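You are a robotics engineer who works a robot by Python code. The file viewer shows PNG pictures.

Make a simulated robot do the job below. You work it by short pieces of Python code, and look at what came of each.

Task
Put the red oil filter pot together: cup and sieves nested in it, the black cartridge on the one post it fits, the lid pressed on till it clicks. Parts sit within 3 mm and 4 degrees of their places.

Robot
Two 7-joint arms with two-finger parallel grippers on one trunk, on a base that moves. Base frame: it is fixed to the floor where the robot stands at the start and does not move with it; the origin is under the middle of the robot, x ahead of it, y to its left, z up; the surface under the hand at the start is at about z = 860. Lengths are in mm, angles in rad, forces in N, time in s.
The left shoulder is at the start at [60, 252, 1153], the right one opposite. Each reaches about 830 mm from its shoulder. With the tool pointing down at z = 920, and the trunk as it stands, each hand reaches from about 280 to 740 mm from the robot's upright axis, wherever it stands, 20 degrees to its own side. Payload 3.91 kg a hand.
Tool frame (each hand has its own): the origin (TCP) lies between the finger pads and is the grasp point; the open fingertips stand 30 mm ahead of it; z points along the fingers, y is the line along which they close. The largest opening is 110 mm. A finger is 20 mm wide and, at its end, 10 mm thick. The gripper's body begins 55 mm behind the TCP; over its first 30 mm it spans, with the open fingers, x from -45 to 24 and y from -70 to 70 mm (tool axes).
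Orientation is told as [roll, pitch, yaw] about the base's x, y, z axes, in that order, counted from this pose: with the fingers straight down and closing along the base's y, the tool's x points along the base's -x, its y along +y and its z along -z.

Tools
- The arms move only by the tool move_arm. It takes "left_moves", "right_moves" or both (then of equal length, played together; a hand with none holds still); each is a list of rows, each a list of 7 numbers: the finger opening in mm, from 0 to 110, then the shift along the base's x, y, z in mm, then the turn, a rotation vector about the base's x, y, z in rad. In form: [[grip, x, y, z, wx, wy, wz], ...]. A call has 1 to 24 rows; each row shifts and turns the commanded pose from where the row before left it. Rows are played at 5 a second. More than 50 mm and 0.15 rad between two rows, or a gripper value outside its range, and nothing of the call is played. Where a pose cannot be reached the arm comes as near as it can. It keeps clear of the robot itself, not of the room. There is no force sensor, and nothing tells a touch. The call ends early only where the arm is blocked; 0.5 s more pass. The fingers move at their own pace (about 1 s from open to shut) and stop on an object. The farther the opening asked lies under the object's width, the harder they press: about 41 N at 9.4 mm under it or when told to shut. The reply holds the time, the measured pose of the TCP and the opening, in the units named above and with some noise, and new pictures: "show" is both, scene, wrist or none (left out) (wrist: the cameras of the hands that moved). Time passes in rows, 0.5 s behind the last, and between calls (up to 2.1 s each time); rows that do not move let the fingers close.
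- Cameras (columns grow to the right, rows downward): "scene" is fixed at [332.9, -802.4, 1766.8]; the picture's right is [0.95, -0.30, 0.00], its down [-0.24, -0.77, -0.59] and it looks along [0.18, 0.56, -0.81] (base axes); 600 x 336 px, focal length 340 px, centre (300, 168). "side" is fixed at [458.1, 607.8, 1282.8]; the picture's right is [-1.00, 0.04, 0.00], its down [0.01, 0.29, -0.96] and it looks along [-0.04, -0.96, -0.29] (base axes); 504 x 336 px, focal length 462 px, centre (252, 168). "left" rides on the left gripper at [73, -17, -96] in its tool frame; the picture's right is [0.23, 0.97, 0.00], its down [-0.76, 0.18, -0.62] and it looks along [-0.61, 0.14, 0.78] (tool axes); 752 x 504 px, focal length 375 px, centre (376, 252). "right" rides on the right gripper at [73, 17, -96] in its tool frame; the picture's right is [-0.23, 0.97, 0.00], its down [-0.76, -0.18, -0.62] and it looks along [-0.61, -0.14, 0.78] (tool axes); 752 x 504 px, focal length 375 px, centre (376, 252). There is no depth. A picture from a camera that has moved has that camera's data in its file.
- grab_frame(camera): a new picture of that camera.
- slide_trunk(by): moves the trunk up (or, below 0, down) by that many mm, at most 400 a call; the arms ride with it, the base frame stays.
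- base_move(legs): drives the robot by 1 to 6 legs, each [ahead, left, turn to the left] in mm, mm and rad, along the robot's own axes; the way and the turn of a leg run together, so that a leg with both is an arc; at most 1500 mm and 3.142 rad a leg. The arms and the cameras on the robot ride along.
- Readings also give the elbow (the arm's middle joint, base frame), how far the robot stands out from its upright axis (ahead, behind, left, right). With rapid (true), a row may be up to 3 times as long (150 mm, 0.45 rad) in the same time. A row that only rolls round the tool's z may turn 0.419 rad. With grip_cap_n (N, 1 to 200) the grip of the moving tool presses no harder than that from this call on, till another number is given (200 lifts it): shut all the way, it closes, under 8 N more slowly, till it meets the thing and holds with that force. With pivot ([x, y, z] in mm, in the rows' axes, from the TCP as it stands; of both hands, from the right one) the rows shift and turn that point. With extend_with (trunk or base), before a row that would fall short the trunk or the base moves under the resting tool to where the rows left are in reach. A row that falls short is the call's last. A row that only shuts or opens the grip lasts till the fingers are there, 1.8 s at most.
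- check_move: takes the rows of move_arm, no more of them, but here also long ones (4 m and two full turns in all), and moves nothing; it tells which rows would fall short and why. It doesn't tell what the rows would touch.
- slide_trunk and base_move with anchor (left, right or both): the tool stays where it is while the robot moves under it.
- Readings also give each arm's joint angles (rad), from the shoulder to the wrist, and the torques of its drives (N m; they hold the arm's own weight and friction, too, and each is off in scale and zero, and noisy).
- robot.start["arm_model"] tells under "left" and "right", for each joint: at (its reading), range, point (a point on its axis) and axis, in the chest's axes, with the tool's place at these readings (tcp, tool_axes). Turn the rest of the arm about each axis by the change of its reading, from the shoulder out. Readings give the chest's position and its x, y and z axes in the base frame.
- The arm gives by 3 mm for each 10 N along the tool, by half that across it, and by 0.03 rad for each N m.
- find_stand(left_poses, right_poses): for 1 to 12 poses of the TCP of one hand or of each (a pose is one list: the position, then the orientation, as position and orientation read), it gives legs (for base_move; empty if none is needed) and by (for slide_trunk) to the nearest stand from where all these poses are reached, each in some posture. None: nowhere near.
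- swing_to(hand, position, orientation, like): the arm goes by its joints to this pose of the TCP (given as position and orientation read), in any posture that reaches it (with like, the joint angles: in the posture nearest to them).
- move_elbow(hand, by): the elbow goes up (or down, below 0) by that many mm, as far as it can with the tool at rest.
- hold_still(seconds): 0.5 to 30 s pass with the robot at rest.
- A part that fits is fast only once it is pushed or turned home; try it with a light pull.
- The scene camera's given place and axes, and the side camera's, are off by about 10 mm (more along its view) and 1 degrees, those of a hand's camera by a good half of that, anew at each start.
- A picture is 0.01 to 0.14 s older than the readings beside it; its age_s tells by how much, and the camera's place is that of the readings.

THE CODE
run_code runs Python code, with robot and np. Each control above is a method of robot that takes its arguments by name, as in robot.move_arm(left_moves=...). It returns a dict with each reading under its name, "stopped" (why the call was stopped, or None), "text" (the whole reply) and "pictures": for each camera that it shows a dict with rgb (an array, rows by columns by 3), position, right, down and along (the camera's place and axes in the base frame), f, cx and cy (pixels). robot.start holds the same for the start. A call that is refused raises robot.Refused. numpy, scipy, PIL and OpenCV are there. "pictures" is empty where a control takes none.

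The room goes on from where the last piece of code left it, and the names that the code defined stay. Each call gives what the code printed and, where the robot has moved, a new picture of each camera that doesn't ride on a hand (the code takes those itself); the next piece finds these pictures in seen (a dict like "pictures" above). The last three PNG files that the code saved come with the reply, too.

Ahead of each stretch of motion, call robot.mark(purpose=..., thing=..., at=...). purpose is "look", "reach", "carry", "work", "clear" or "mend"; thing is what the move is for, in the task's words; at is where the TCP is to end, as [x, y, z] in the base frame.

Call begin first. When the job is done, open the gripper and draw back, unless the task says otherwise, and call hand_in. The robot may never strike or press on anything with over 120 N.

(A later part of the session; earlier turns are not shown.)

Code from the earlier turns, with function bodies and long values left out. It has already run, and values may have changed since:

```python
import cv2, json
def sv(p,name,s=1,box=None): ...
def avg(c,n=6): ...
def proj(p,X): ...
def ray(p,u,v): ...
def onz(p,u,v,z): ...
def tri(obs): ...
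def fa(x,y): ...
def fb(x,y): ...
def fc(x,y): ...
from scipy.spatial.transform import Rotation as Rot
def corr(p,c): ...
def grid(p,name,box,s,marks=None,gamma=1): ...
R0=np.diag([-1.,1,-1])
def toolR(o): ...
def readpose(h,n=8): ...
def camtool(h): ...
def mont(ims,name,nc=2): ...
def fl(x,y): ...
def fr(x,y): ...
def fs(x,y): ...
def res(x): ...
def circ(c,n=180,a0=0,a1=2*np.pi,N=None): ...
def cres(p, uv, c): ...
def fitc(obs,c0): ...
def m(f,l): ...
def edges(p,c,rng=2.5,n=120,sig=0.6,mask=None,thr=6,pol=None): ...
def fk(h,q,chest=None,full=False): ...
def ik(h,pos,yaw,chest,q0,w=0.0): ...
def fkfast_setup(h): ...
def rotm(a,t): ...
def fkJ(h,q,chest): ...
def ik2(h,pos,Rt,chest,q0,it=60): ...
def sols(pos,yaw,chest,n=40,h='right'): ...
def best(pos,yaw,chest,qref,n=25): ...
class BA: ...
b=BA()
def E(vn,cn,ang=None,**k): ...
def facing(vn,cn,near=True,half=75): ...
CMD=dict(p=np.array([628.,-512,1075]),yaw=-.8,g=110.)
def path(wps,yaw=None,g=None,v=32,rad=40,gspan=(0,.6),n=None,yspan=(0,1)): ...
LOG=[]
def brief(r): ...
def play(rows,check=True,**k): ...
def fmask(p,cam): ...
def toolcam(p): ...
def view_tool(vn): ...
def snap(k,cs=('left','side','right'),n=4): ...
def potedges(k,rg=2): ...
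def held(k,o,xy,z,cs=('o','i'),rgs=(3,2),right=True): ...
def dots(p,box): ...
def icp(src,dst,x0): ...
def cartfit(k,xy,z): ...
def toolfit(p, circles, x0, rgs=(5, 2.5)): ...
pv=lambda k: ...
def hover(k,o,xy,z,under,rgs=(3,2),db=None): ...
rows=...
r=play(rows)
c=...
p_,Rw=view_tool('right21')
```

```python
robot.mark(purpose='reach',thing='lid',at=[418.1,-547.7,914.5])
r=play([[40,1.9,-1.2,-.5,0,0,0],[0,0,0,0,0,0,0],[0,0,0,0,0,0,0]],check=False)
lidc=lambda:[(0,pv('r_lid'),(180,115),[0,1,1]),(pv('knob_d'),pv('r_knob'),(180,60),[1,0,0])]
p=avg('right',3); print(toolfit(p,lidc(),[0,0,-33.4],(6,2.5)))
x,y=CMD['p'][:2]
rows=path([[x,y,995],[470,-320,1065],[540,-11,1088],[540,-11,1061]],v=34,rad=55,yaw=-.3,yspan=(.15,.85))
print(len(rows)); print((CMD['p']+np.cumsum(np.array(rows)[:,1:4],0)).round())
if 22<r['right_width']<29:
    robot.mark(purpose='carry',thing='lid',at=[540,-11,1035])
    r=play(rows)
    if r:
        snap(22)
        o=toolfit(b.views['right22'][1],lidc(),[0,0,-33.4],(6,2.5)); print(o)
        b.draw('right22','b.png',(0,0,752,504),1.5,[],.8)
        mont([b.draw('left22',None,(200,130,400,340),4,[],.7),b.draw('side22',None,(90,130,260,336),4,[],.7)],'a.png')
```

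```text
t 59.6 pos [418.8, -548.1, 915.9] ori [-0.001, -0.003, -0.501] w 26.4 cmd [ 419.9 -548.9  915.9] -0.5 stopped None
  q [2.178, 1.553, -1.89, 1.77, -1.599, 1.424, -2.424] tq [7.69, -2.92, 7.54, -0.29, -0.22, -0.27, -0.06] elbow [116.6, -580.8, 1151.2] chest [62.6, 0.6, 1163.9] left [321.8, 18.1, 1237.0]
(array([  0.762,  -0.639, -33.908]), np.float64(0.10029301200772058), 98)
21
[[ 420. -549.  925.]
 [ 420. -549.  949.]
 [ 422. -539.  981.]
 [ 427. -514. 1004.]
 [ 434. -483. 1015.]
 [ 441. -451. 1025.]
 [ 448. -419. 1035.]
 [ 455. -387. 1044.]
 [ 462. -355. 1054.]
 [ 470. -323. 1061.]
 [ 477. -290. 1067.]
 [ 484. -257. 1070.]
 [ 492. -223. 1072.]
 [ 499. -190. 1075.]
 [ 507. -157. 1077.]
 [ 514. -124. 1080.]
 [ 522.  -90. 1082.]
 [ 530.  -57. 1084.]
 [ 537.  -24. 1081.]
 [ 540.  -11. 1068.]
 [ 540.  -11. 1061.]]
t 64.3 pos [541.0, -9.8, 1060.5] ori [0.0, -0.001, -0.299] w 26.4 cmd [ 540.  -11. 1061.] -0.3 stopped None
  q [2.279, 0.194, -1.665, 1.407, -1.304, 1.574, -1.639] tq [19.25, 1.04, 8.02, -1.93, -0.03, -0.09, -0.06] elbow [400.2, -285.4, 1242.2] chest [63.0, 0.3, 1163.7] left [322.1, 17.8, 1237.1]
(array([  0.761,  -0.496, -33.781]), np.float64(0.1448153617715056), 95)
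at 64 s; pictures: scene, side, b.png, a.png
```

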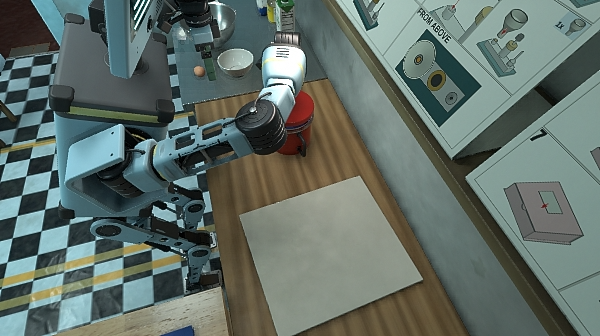

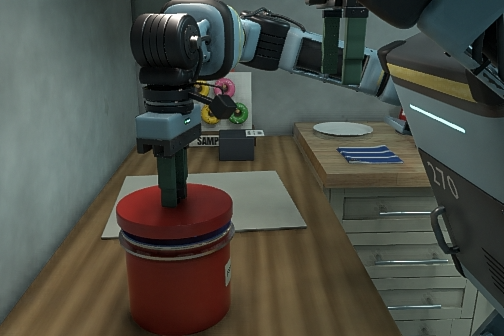

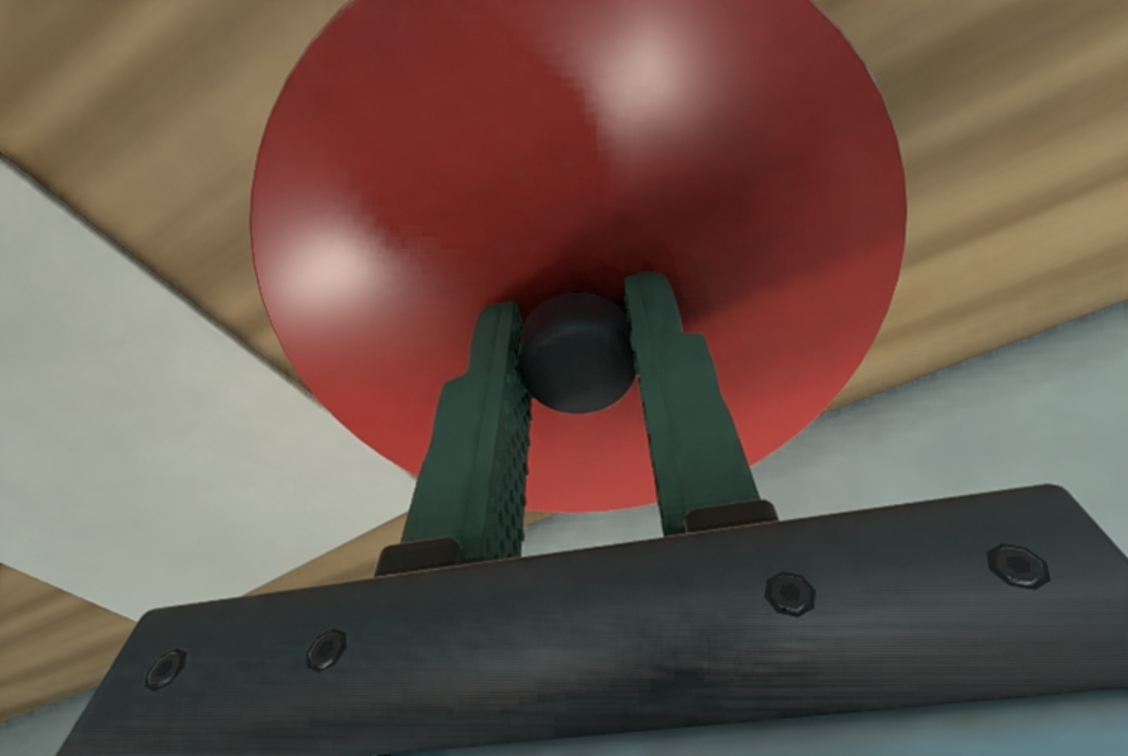

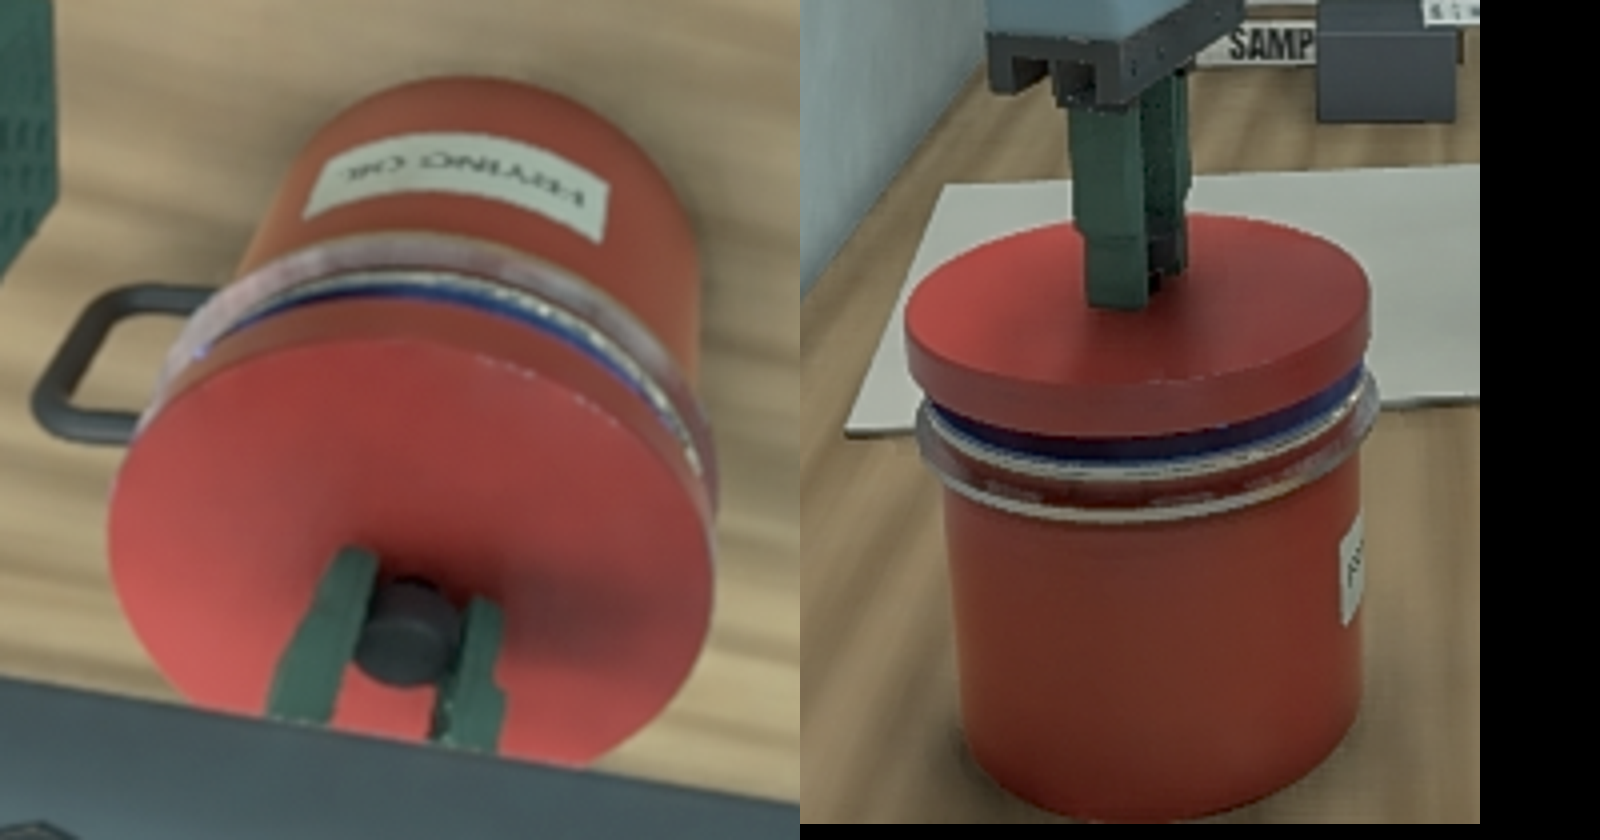

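```python
def lidfit(k,xy,z,rgs=(3,2),right=True,bottom=True,pot=True):
    n='lid%s'%k
    b.add(n,xy,20); b.add(n+'_z',z,20)
    b.defc(n,n,n+'_z','r_lid'); b.defc(n+'_b',n,n+'_z+lid_db','r_lid'); b.defc(n+'_k',n,n+'_z+knob_d','r_knob'); b.defc(n+'_kb',n,n+'_z+knob_db','r_knob')
    if right: b.par['v_right%s'%k]['s'][3:]=1.2
    for rg in rgs:
        if pot: potedges(k,2)
        L_,S_,R_='left%s'%k,'side%s'%k,'right%s'%k
        E(S_,n,rng=rg,ang=facing(S_,n,False,90),pol=[0,1,1]); E(L_,n,rng=rg,ang=facing(L_,n,False,100),pol=[-.3,1,1])
        if bottom:
            for vn in (L_,S_): E(vn,n+'_b',rng=rg,ang=facing(vn,n,True,65),pol=[-1,0,.6] if bottom==True else bottom)
        E(L_,n+'_k',rng=rg,ang=facing(L_,n,False,50),pol=[1,0,0],n=60); E(L_,n+'_kb',rng=rg,ang=facing(L_,n,True,50),pol=[1,0,0],n=60)
        if right:
            E(R_,n,rng=rg*2,ang=facing(R_,n,False,115),pol=[0,1,1])
            E(R_,n+'_k',rng=rg*2,ang=facing(R_,n,False,60),pol=[1,0,0],n=60); E(R_,n+'_kb',rng=rg*2,ang=facing(R_,n,True,60),pol=[1,0,0],n=60)
        b.solve(3)
    b.show('pot','pot_z',n,n+'_z','lid_db','r_lid')
    if right: p_,Rw=view_tool('right%s'%k); print(p_,Rot.from_matrix(Rw@R0.T).as_euler('xyz'),(b.C(n)[:3]-p_))
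    mont([b.draw('left%s'%k,None,(200,130,400,340),4),b.draw('side%s'%k,None,(90,130,260,336),4)],'a.png')
lidfit(22,[541.5,-9.8],1027.5)
```

```text
pot [540.  -10.8] +- [0.2 0.2]
pot_z [991.7] +- [0.7]
lid22 [540.7 -10.1] +- [0.3 0.3]
lid22_z [1027.2] +- [0.7]
lid_db [-17.1] +- [0.2]
r_lid [81.4] +- [0.1]
[ 539.883   -9.68  1060.698] [ 0.    -0.003 -0.301] [  0.811  -0.451 -33.54 ]
at 64 s; pictures: a.png
```

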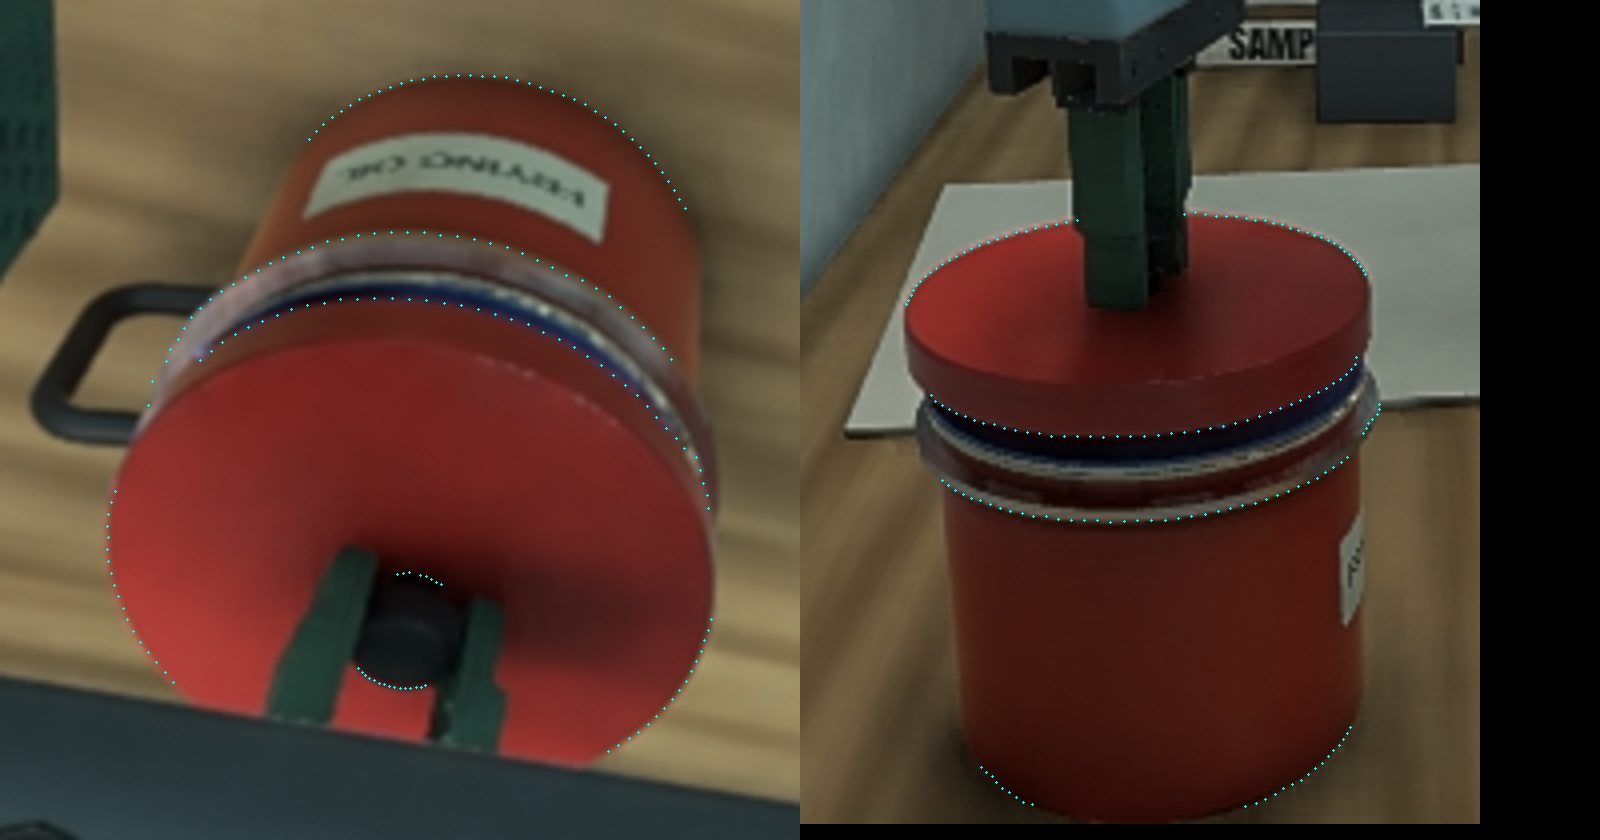

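```python
robot.mark(purpose='carry',thing='lid',at=[539.1,-11.7,1039])
r=play([[0,-.6,-.5,-4,0,0,0],[0,-.3,-.2,-5,0,0,0],[0,0,0,-5,0,0,0],[0,0,0,-4,0,0,0],[0,0,0,-4,0,0,0]])
snap(23)
lidfit(23,[540,-10.8],1005.5,bottom=[-1,1,1])
```

```text
t 65.6 pos [537.4, -12.7, 1039.4] ori [0.0, -0.001, -0.299] w 26.4 cmd [ 539.1  -11.7 1039. ] -0.3 stopped None
  q [2.25, 0.204, -1.681, 1.44, -1.332, 1.543, -1.621] tq [19.51, 0.85, 8.31, -1.59, -0.02, -0.12, -0.05] elbow [405.1, -291.8, 1229.7] chest [63.1, 0.2, 1163.7] left [322.3, 17.8, 1237.0]
pot [540.  -10.9] +- [0.2 0.2]
pot_z [991.7] +- [0.7]
lid23 [539.  -11.4] +- [0.3 0.3]
lid23_z [1005.6] +- [0.7]
lid_db [-17.7] +- [0.2]
r_lid [81.3] +- [0.1]
[ 538.161  -10.971 1038.946] [-0.     0.003 -0.298] [  0.855  -0.475 -33.345]
at 66 s; pictures: scene, side, a.png
```

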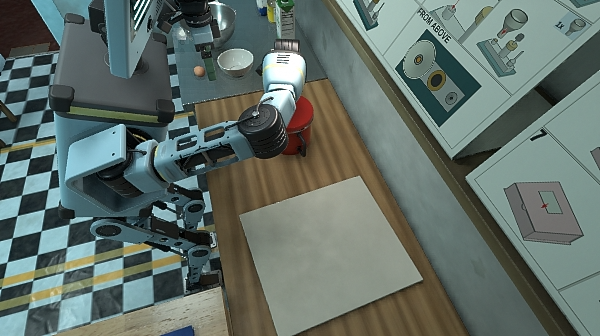

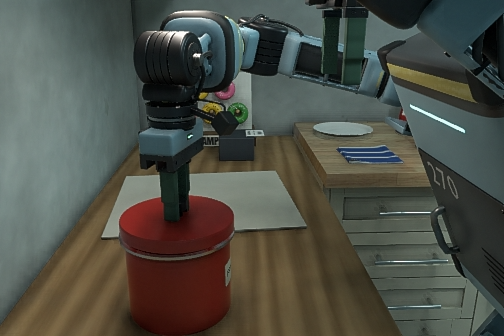

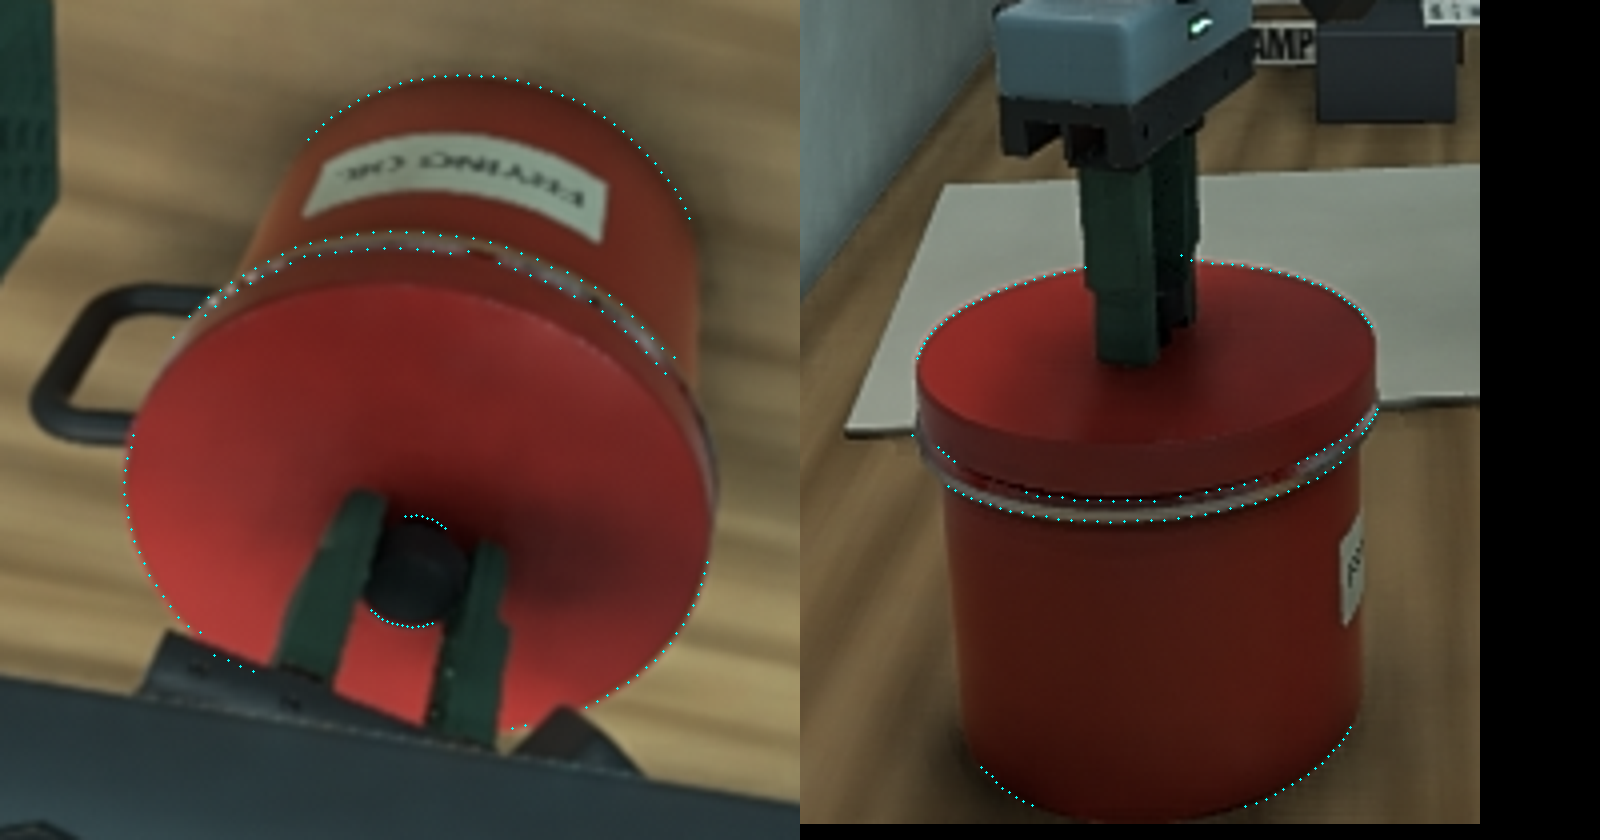

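```python
b.eobs=[o for o in b.eobs if o[1]!='lid23_b']
robot.mark(purpose='work',thing='lid',at=[539.9,-11.3,1033])
r=play([[0,.8,.4,-2,0,0,0],[0,0,0,-3,0,0,0],[0,0,0,-3,0,0,0],[0,0,0,-3,0,0,0],[0,0,0,-3,0,0,0]])
def force(r,tq0):
    ch=(np.array(r['chest position']),np.array(r['chest axes']).T)
    p,Rr,J,Pp=fkJ('right',np.array(r['right_joint angles']),ch)
    d=np.array(r['right_joint torques'])-tq0
    return np.linalg.lstsq(J[:3].T/1000,d,rcond=None)[0].round(1)
tq0=np.array([19.3,.8,8.1,-1.85,0,-.1,-.05])
print('force by hand',force(r,tq0))
snap(24)
lidfit(24,[540,-10.9],1002,bottom=False,rgs=(4,2))
```

```text
t 66.9 pos [537.5, -9.9, 1034.3] ori [0.002, -0.004, -0.3] w 26.4 cmd [ 539.9  -11.3 1025. ] -0.3 stopped None
  q [2.239, 0.201, -1.684, 1.431, -1.34, 1.536, -1.627] tq [11.41, -0.63, 2.77, -0.82, -0.41, -0.56, 0.0] elbow [405.3, -289.4, 1225.3] chest [61.9, 0.9, 1164.0] left [317.7, 17.0, 1236.7]
force by hand [  1.9   2.1 -17.7]
pot [539.9 -10.9] +- [0.2 0.2]
pot_z [991.6] +- [0.7]
lid24 [539.7 -10.6] +- [0.3 0.3]
lid24_z [1001.5] +- [0.7]
lid_db [-17.4] +- [0.2]
r_lid [81.4] +- [0.1]
[ 538.621  -10.143 1034.923] [ 0.002 -0.008 -0.299] [  1.106  -0.489 -33.456]
at 67 s; pictures: scene, side, a.png
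```

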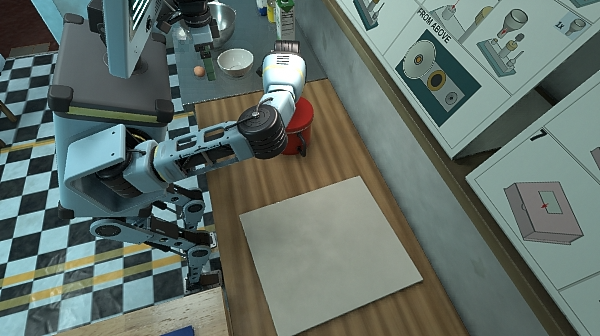

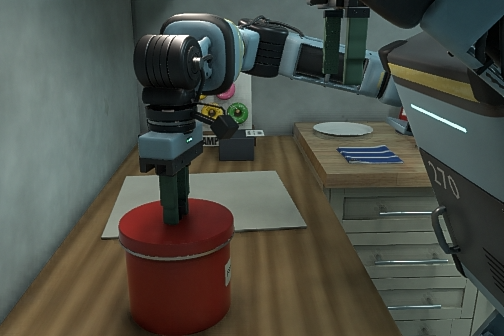

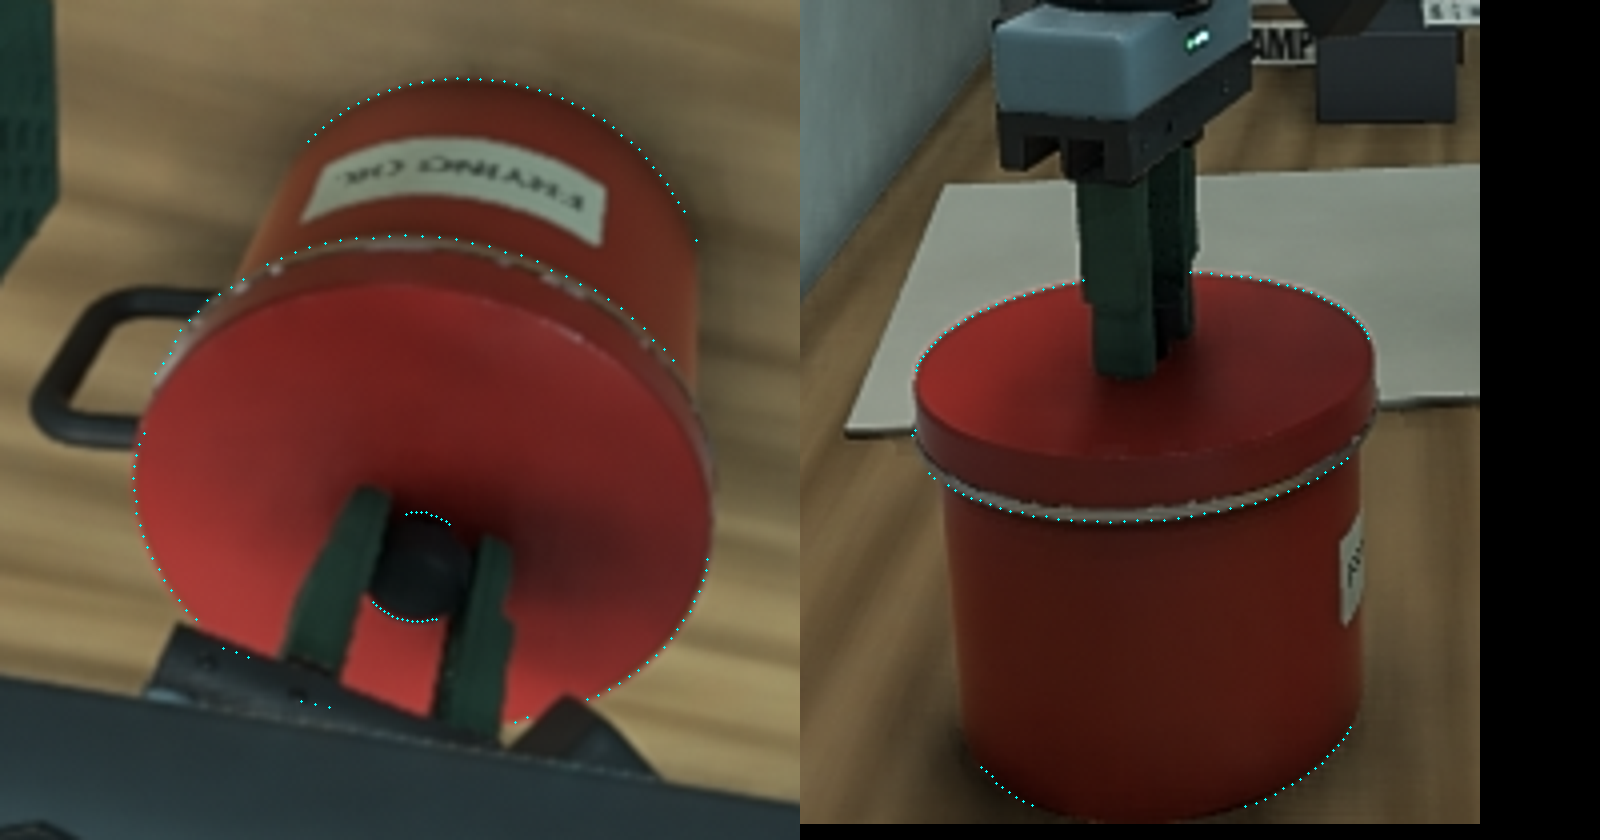

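```python
robot.mark(purpose='work',thing='lid',at=[539.9,-11.3,1033])
r=play([[0,0,0,-3.5,0,0,0],[0,0,0,-3.5,0,0,0],[0,0,0,-3,0,0,0]])
print('force by hand',force(r,tq0))
snap(25)
b.par['v_left25']['s'][3:]=1.5
lidfit(25,[540,-10.9],1001,bottom=False,rgs=(3,2))
mont([b.draw('side%d'%k,None,(112,205,242,270),10,[],.6) for k in (23,24,25)],'b.png',1)
```

```text
t 67.7 pos [537.4, -9.9, 1034.3] ori [0.006, -0.01, -0.301] w 26.4 cmd [ 539.9  -11.3 1015. ] -0.3 stopped None
  q [2.238, 0.202, -1.682, 1.435, -1.346, 1.532, -1.623] tq [2.51, -1.61, -2.92, 1.16, 0.16, -0.4, -0.02] elbow [405.4, -289.8, 1226.7] chest [61.0, -0.7, 1162.8] left [318.6, 16.3, 1236.8]
force by hand [ -0.4   1.3 -35.9]
pot [539.9 -10.9] +- [0.2 0.2]
pot_z [991.6] +- [0.7]
lid25 [539.9 -10.9] +- [0.3 0.3]
lid25_z [1001.4] +- [0.7]
lid_db [-17.5] +- [0.2]
r_lid [81.3] +- [0.1]
[ 538.8    -10.529 1034.739] [ 0.004 -0.011 -0.3  ] [  1.123  -0.415 -33.295]
at 68 s; pictures: scene, side, a.png, b.png
```

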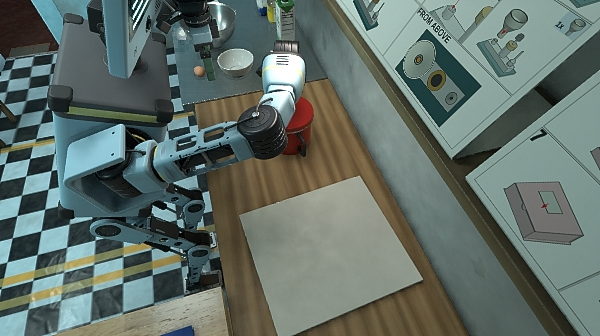

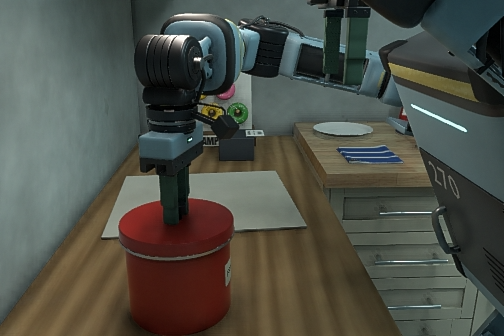

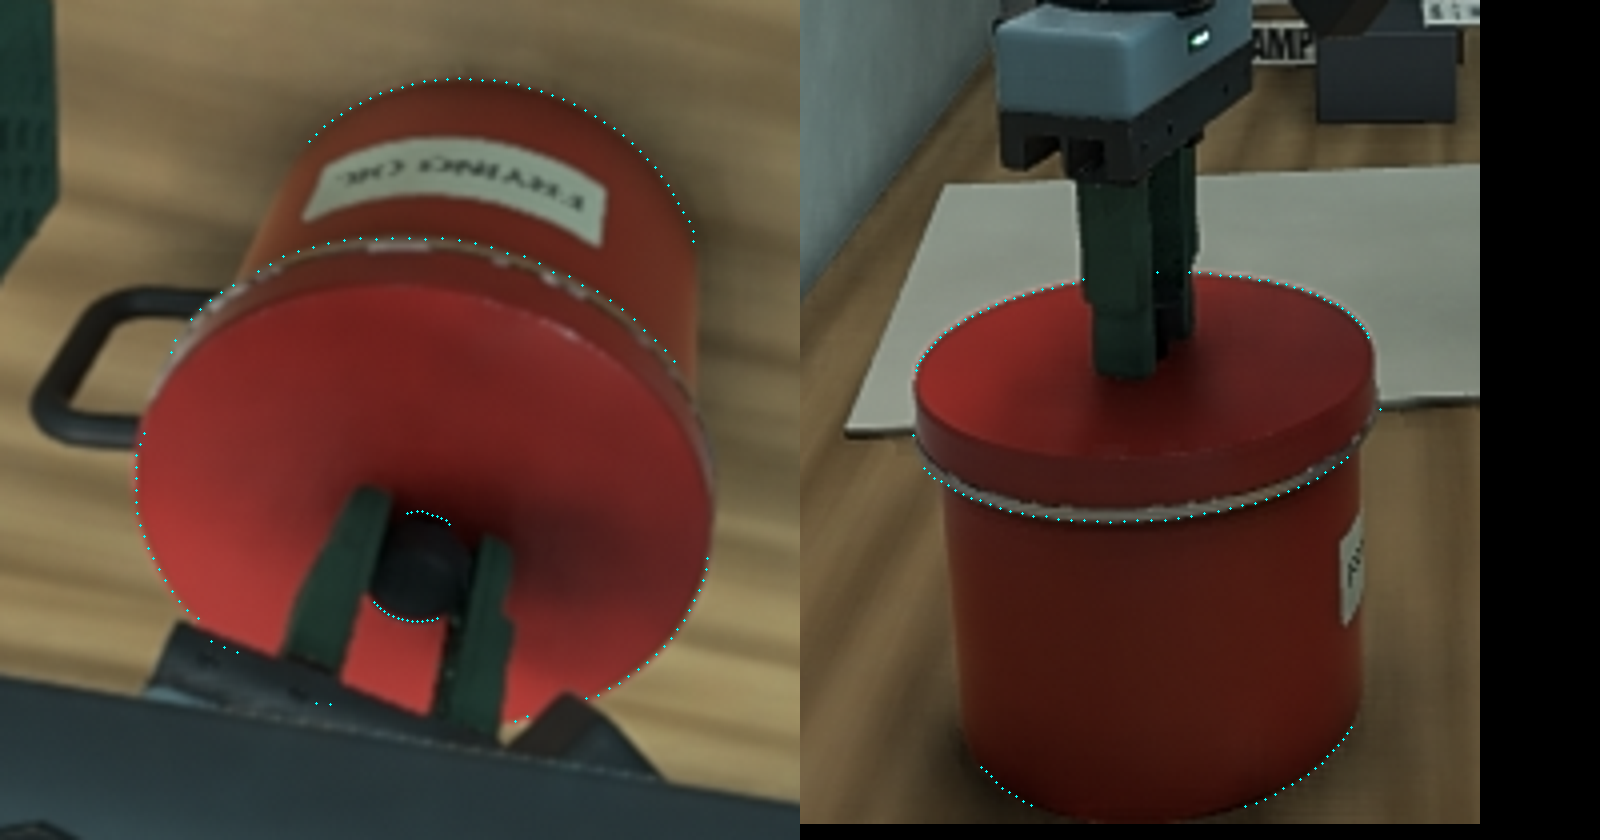

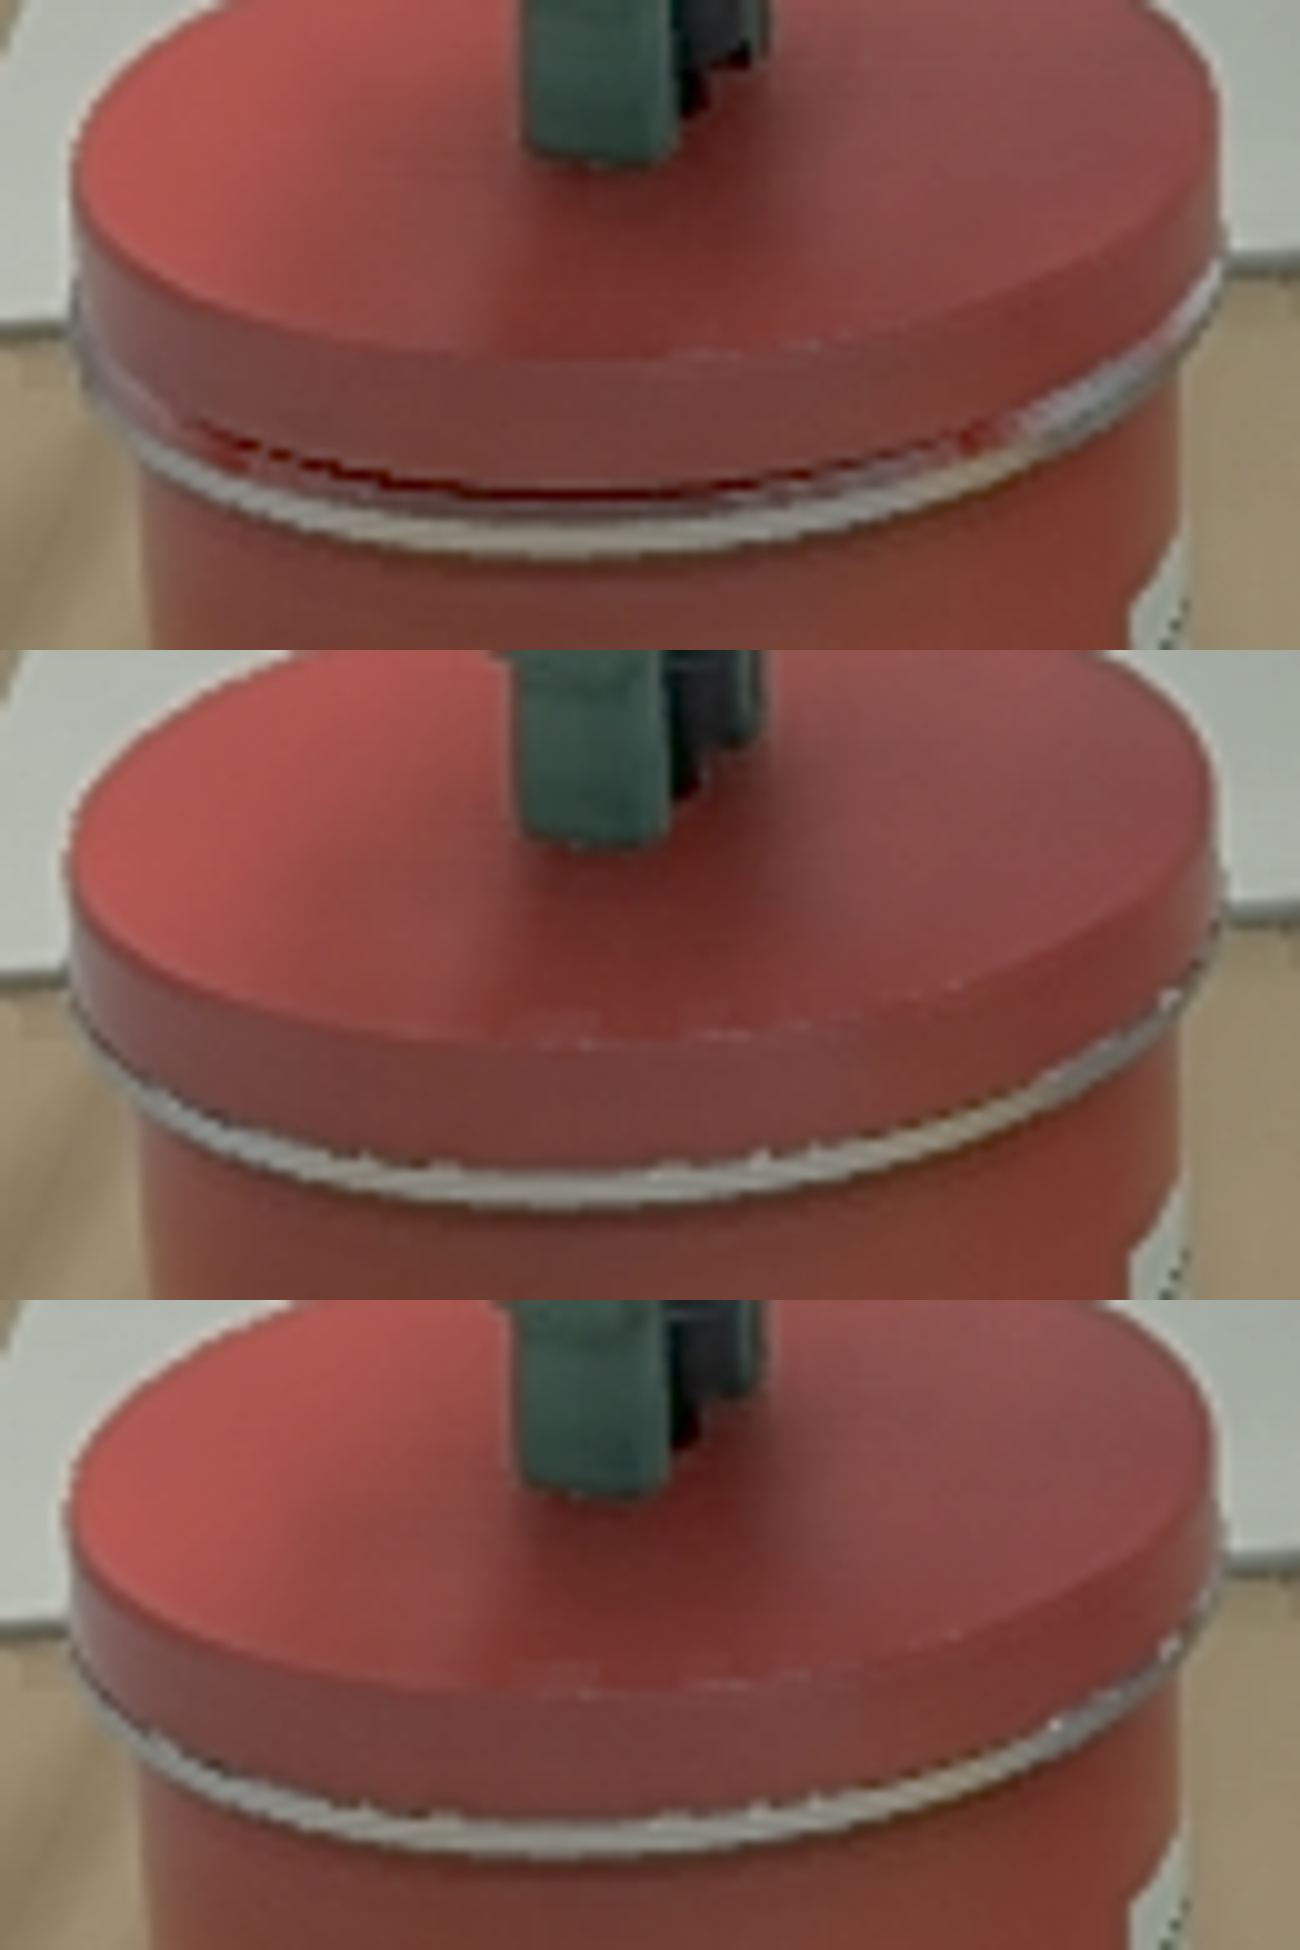

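```python
robot.mark(purpose='work',thing='lid',at=[539.4,-11.3,1040])
r=play([[0,-.3,0,7,0,0,0],[0,-.2,0,8,0,0,0],[0,0,0,5,0,0,0],[0,0,0,3.5,0,0,0],[0,0,0,3,0,0,0]])
print('force by hand',force(r,tq0))
snap(26)
mont([b.draw('side%d'%k,None,(112,190,242,336),6,[],.6) for k in (25,26)],'b.png',2)
mont([b.draw('left%d'%k,None,(200,130,400,340),4,[],.7) for k in (25,26)],'a.png',2)
```

```text
t 69.0 pos [538.1, -11.5, 1042.7] ori [0.0, -0.003, -0.3] w 26.4 cmd [ 539.4  -11.3 1041.5] -0.3 stopped None
  q [2.251, 0.204, -1.67, 1.436, -1.332, 1.555, -1.621] tq [19.42, -0.1, 8.55, -2.05, 0.1, -0.01, -0.04] elbow [405.7, -289.8, 1233.9] chest [63.5, 0.7, 1164.1] left [321.1, 17.3, 1236.4]
force by hand [0.1 1.7 0.3]
at 69 s; pictures: scene, side, b.png, a.png
```

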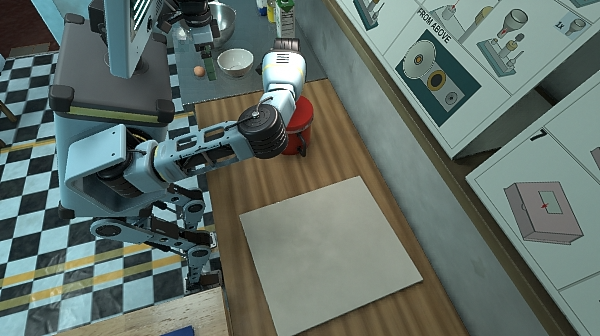

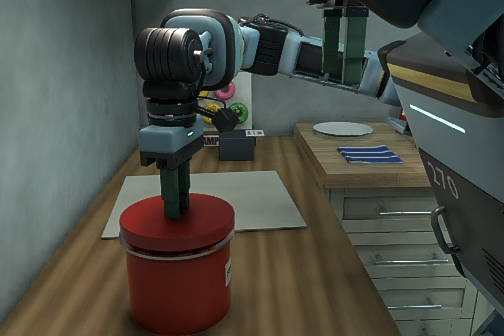

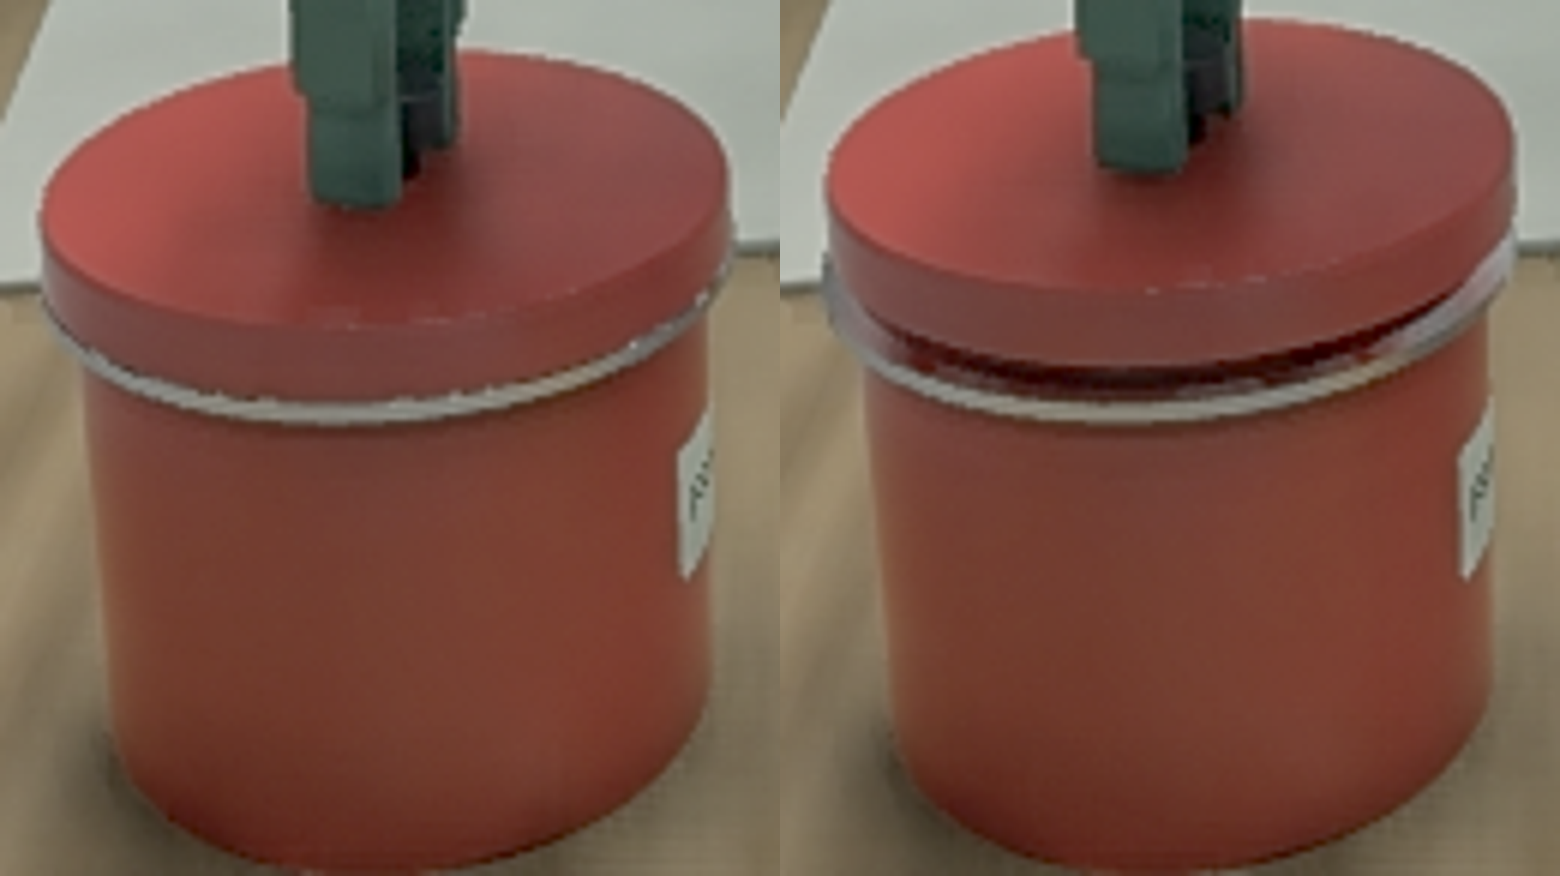

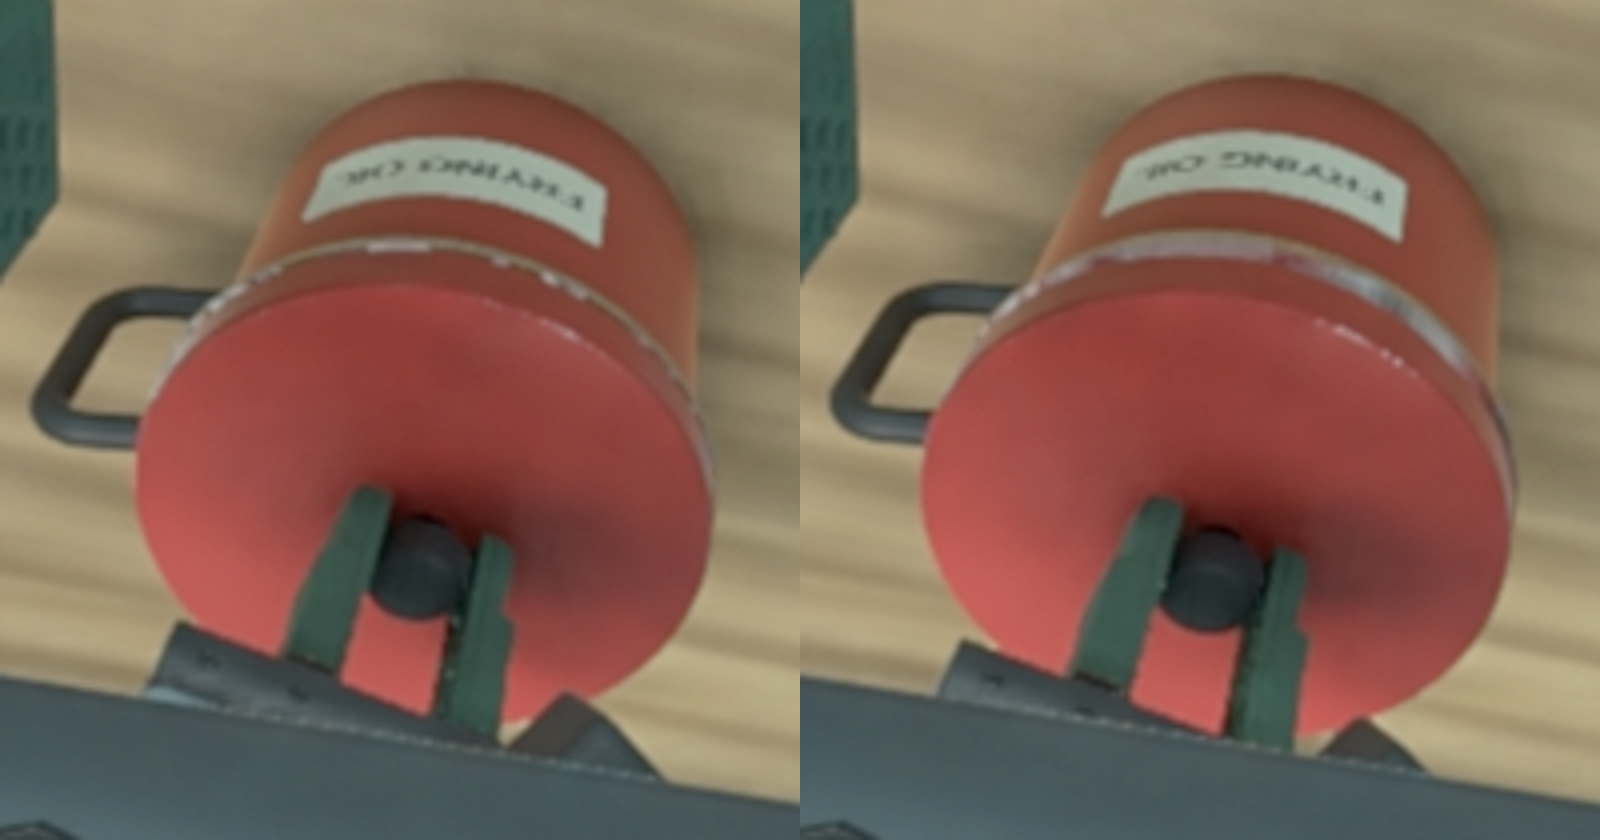

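```python
def shift(pa,pb,box):
    a=cv2.cvtColor(pa['rgb'],cv2.COLOR_RGB2GRAY).astype(np.float32)[box[1]:box[3],box[0]:box[2]]
    c=cv2.cvtColor(pb['rgb'],cv2.COLOR_RGB2GRAY).astype(np.float32)[box[1]:box[3],box[0]:box[2]]
    W=np.eye(2,3,dtype=np.float32); cc,W=cv2.findTransformECC(a,c,W,cv2.MOTION_TRANSLATION,(3,100,1e-6),None,1); return round(cc,3),W[:,2].round(3)
for k in (21,23,24,25,26): print(k,shift(b.views['side0'][1],b.views['side%d'%k][1],(214,262,240,296)))
for cmd,rr in LOG[-4:]:
    ch=(np.array(rr['chest position']),np.array(rr['chest axes']).T)
    p,Rr,J,Pp=fkJ('right',np.array(rr['right_joint angles']),ch)
    d=np.array(rr['right_joint torques'])-tq0
    print(cmd['p'].round(1),p.round(1),'lever',(J[2]/1000).round(3),'dtau',d.round(2),'F',(d[:4]/(J[2,:4]/1000)).round(1))
lidfit(26,[539,-11.3],1009,bottom=False)
```

```text
21 (0.997, array([-0.046, -0.017], dtype=float32))
23 (0.965, array([-0.146,  0.118], dtype=float32))
24 (0.965, array([-0.181,  0.026], dtype=float32))
25 (0.959, array([-0.194,  0.072], dtype=float32))
26 (0.964, array([0.053, 0.198], dtype=float32))
[ 539.1  -11.7 1039. ] [ 538.1  -11.6 1040.3] lever [ 0.457  0.057  0.321 -0.075 -0.001 -0.     0.   ] dtau [ 0.21  0.05  0.21  0.26 -0.02 -0.02  0.  ] F [ 0.5  0.9  0.7 -3.5]
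[ 539.9  -11.3 1025. ] [ 539.7  -10.4 1035.9] lever [ 0.46   0.055  0.321 -0.073 -0.001 -0.     0.   ] dtau [-7.89 -1.43 -5.33  1.03 -0.41 -0.46  0.05] F [-17.2 -25.8 -16.6 -14.2]
[ 539.9  -11.3 1015. ] [ 539.2  -11.3 1035.1] lever [ 0.46   0.056  0.322 -0.073 -0.002 -0.001  0.   ] dtau [-16.79  -2.41 -11.02   3.01   0.16  -0.3    0.03] F [-36.5 -43.4 -34.2 -41.5]
[ 539.4  -11.3 1041.5] [ 538.6  -11.3 1044.9] lever [ 0.457  0.058  0.321 -0.074 -0.001  0.     0.   ] dtau [ 0.12 -0.9   0.45 -0.2   0.1   0.09  0.01] F [  0.3 -15.6   1.4   2.7]
pot [539.9 -10.9] +- [0.2 0.2]
pot_z [991.5] +- [0.7]
lid26 [538.2 -12. ] +- [0.3 0.3]
lid26_z [1010.] +- [0.7]
lid_db [-17.5] +- [0.2]
r_lid [81.2] +- [0.1]
[ 537.257  -11.494 1043.297] [ 0.003 -0.007 -0.299] [  0.898  -0.465 -33.266]
at 69 s; pictures: a.png
```

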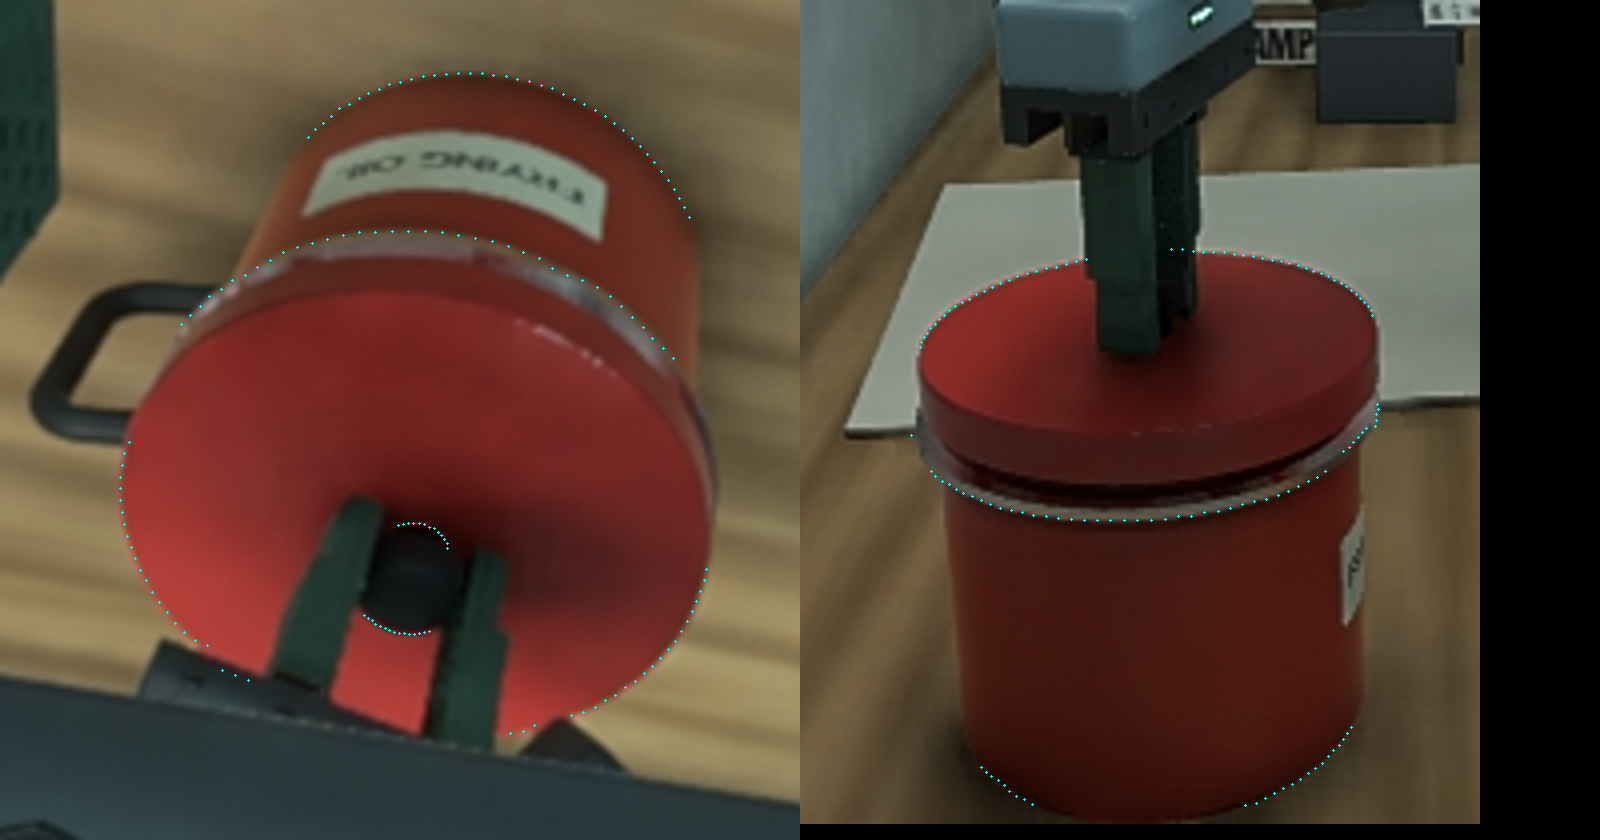

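```python
robot.mark(purpose='mend',thing='lid',at=[540.2,-10.8,1057])
r=play([[0,.5,.3,5,0,0,0],[0,.3,.2,7,0,0,0],[0,0,0,4,0,0,0]])
print('force by hand',force(r,tq0))
snap(27)
lidfit(27,[539.5,-11],1025.5)
mont([b.draw('side%d'%k,None,(112,190,242,270),10,[],.6) for k in (22,27)],'b.png',1)
```

```text
t 70.1 pos [539.1, -10.7, 1058.9] ori [0.0, -0.004, -0.3] w 26.4 cmd [ 540.2  -10.8 1057.5] -0.3 stopped None
  q [2.271, 0.199, -1.653, 1.419, -1.314, 1.581, -1.63] tq [19.79, 0.9, 8.71, -1.9, 0.15, 0.04, -0.07] elbow [401.6, -288.7, 1239.5] chest [63.4, 0.6, 1164.1] left [321.1, 17.3, 1236.1]
force by hand [-0.6 -0.2  1.5]
pot [539.8 -11. ] +- [0.2 0.2]
pot_z [991.6] +- [0.7]
lid27 [538.8 -11. ] +- [0.3 0.2]
lid27_z [1025.5] +- [0.7]
lid_db [-17.7] +- [0.1]
r_lid [81.2] +- [0.1]
[ 538.039  -10.646 1058.729] [ 0.004 -0.005 -0.299] [  0.806  -0.39  -33.185]
at 70 s; pictures: scene, side, a.png, b.png
```

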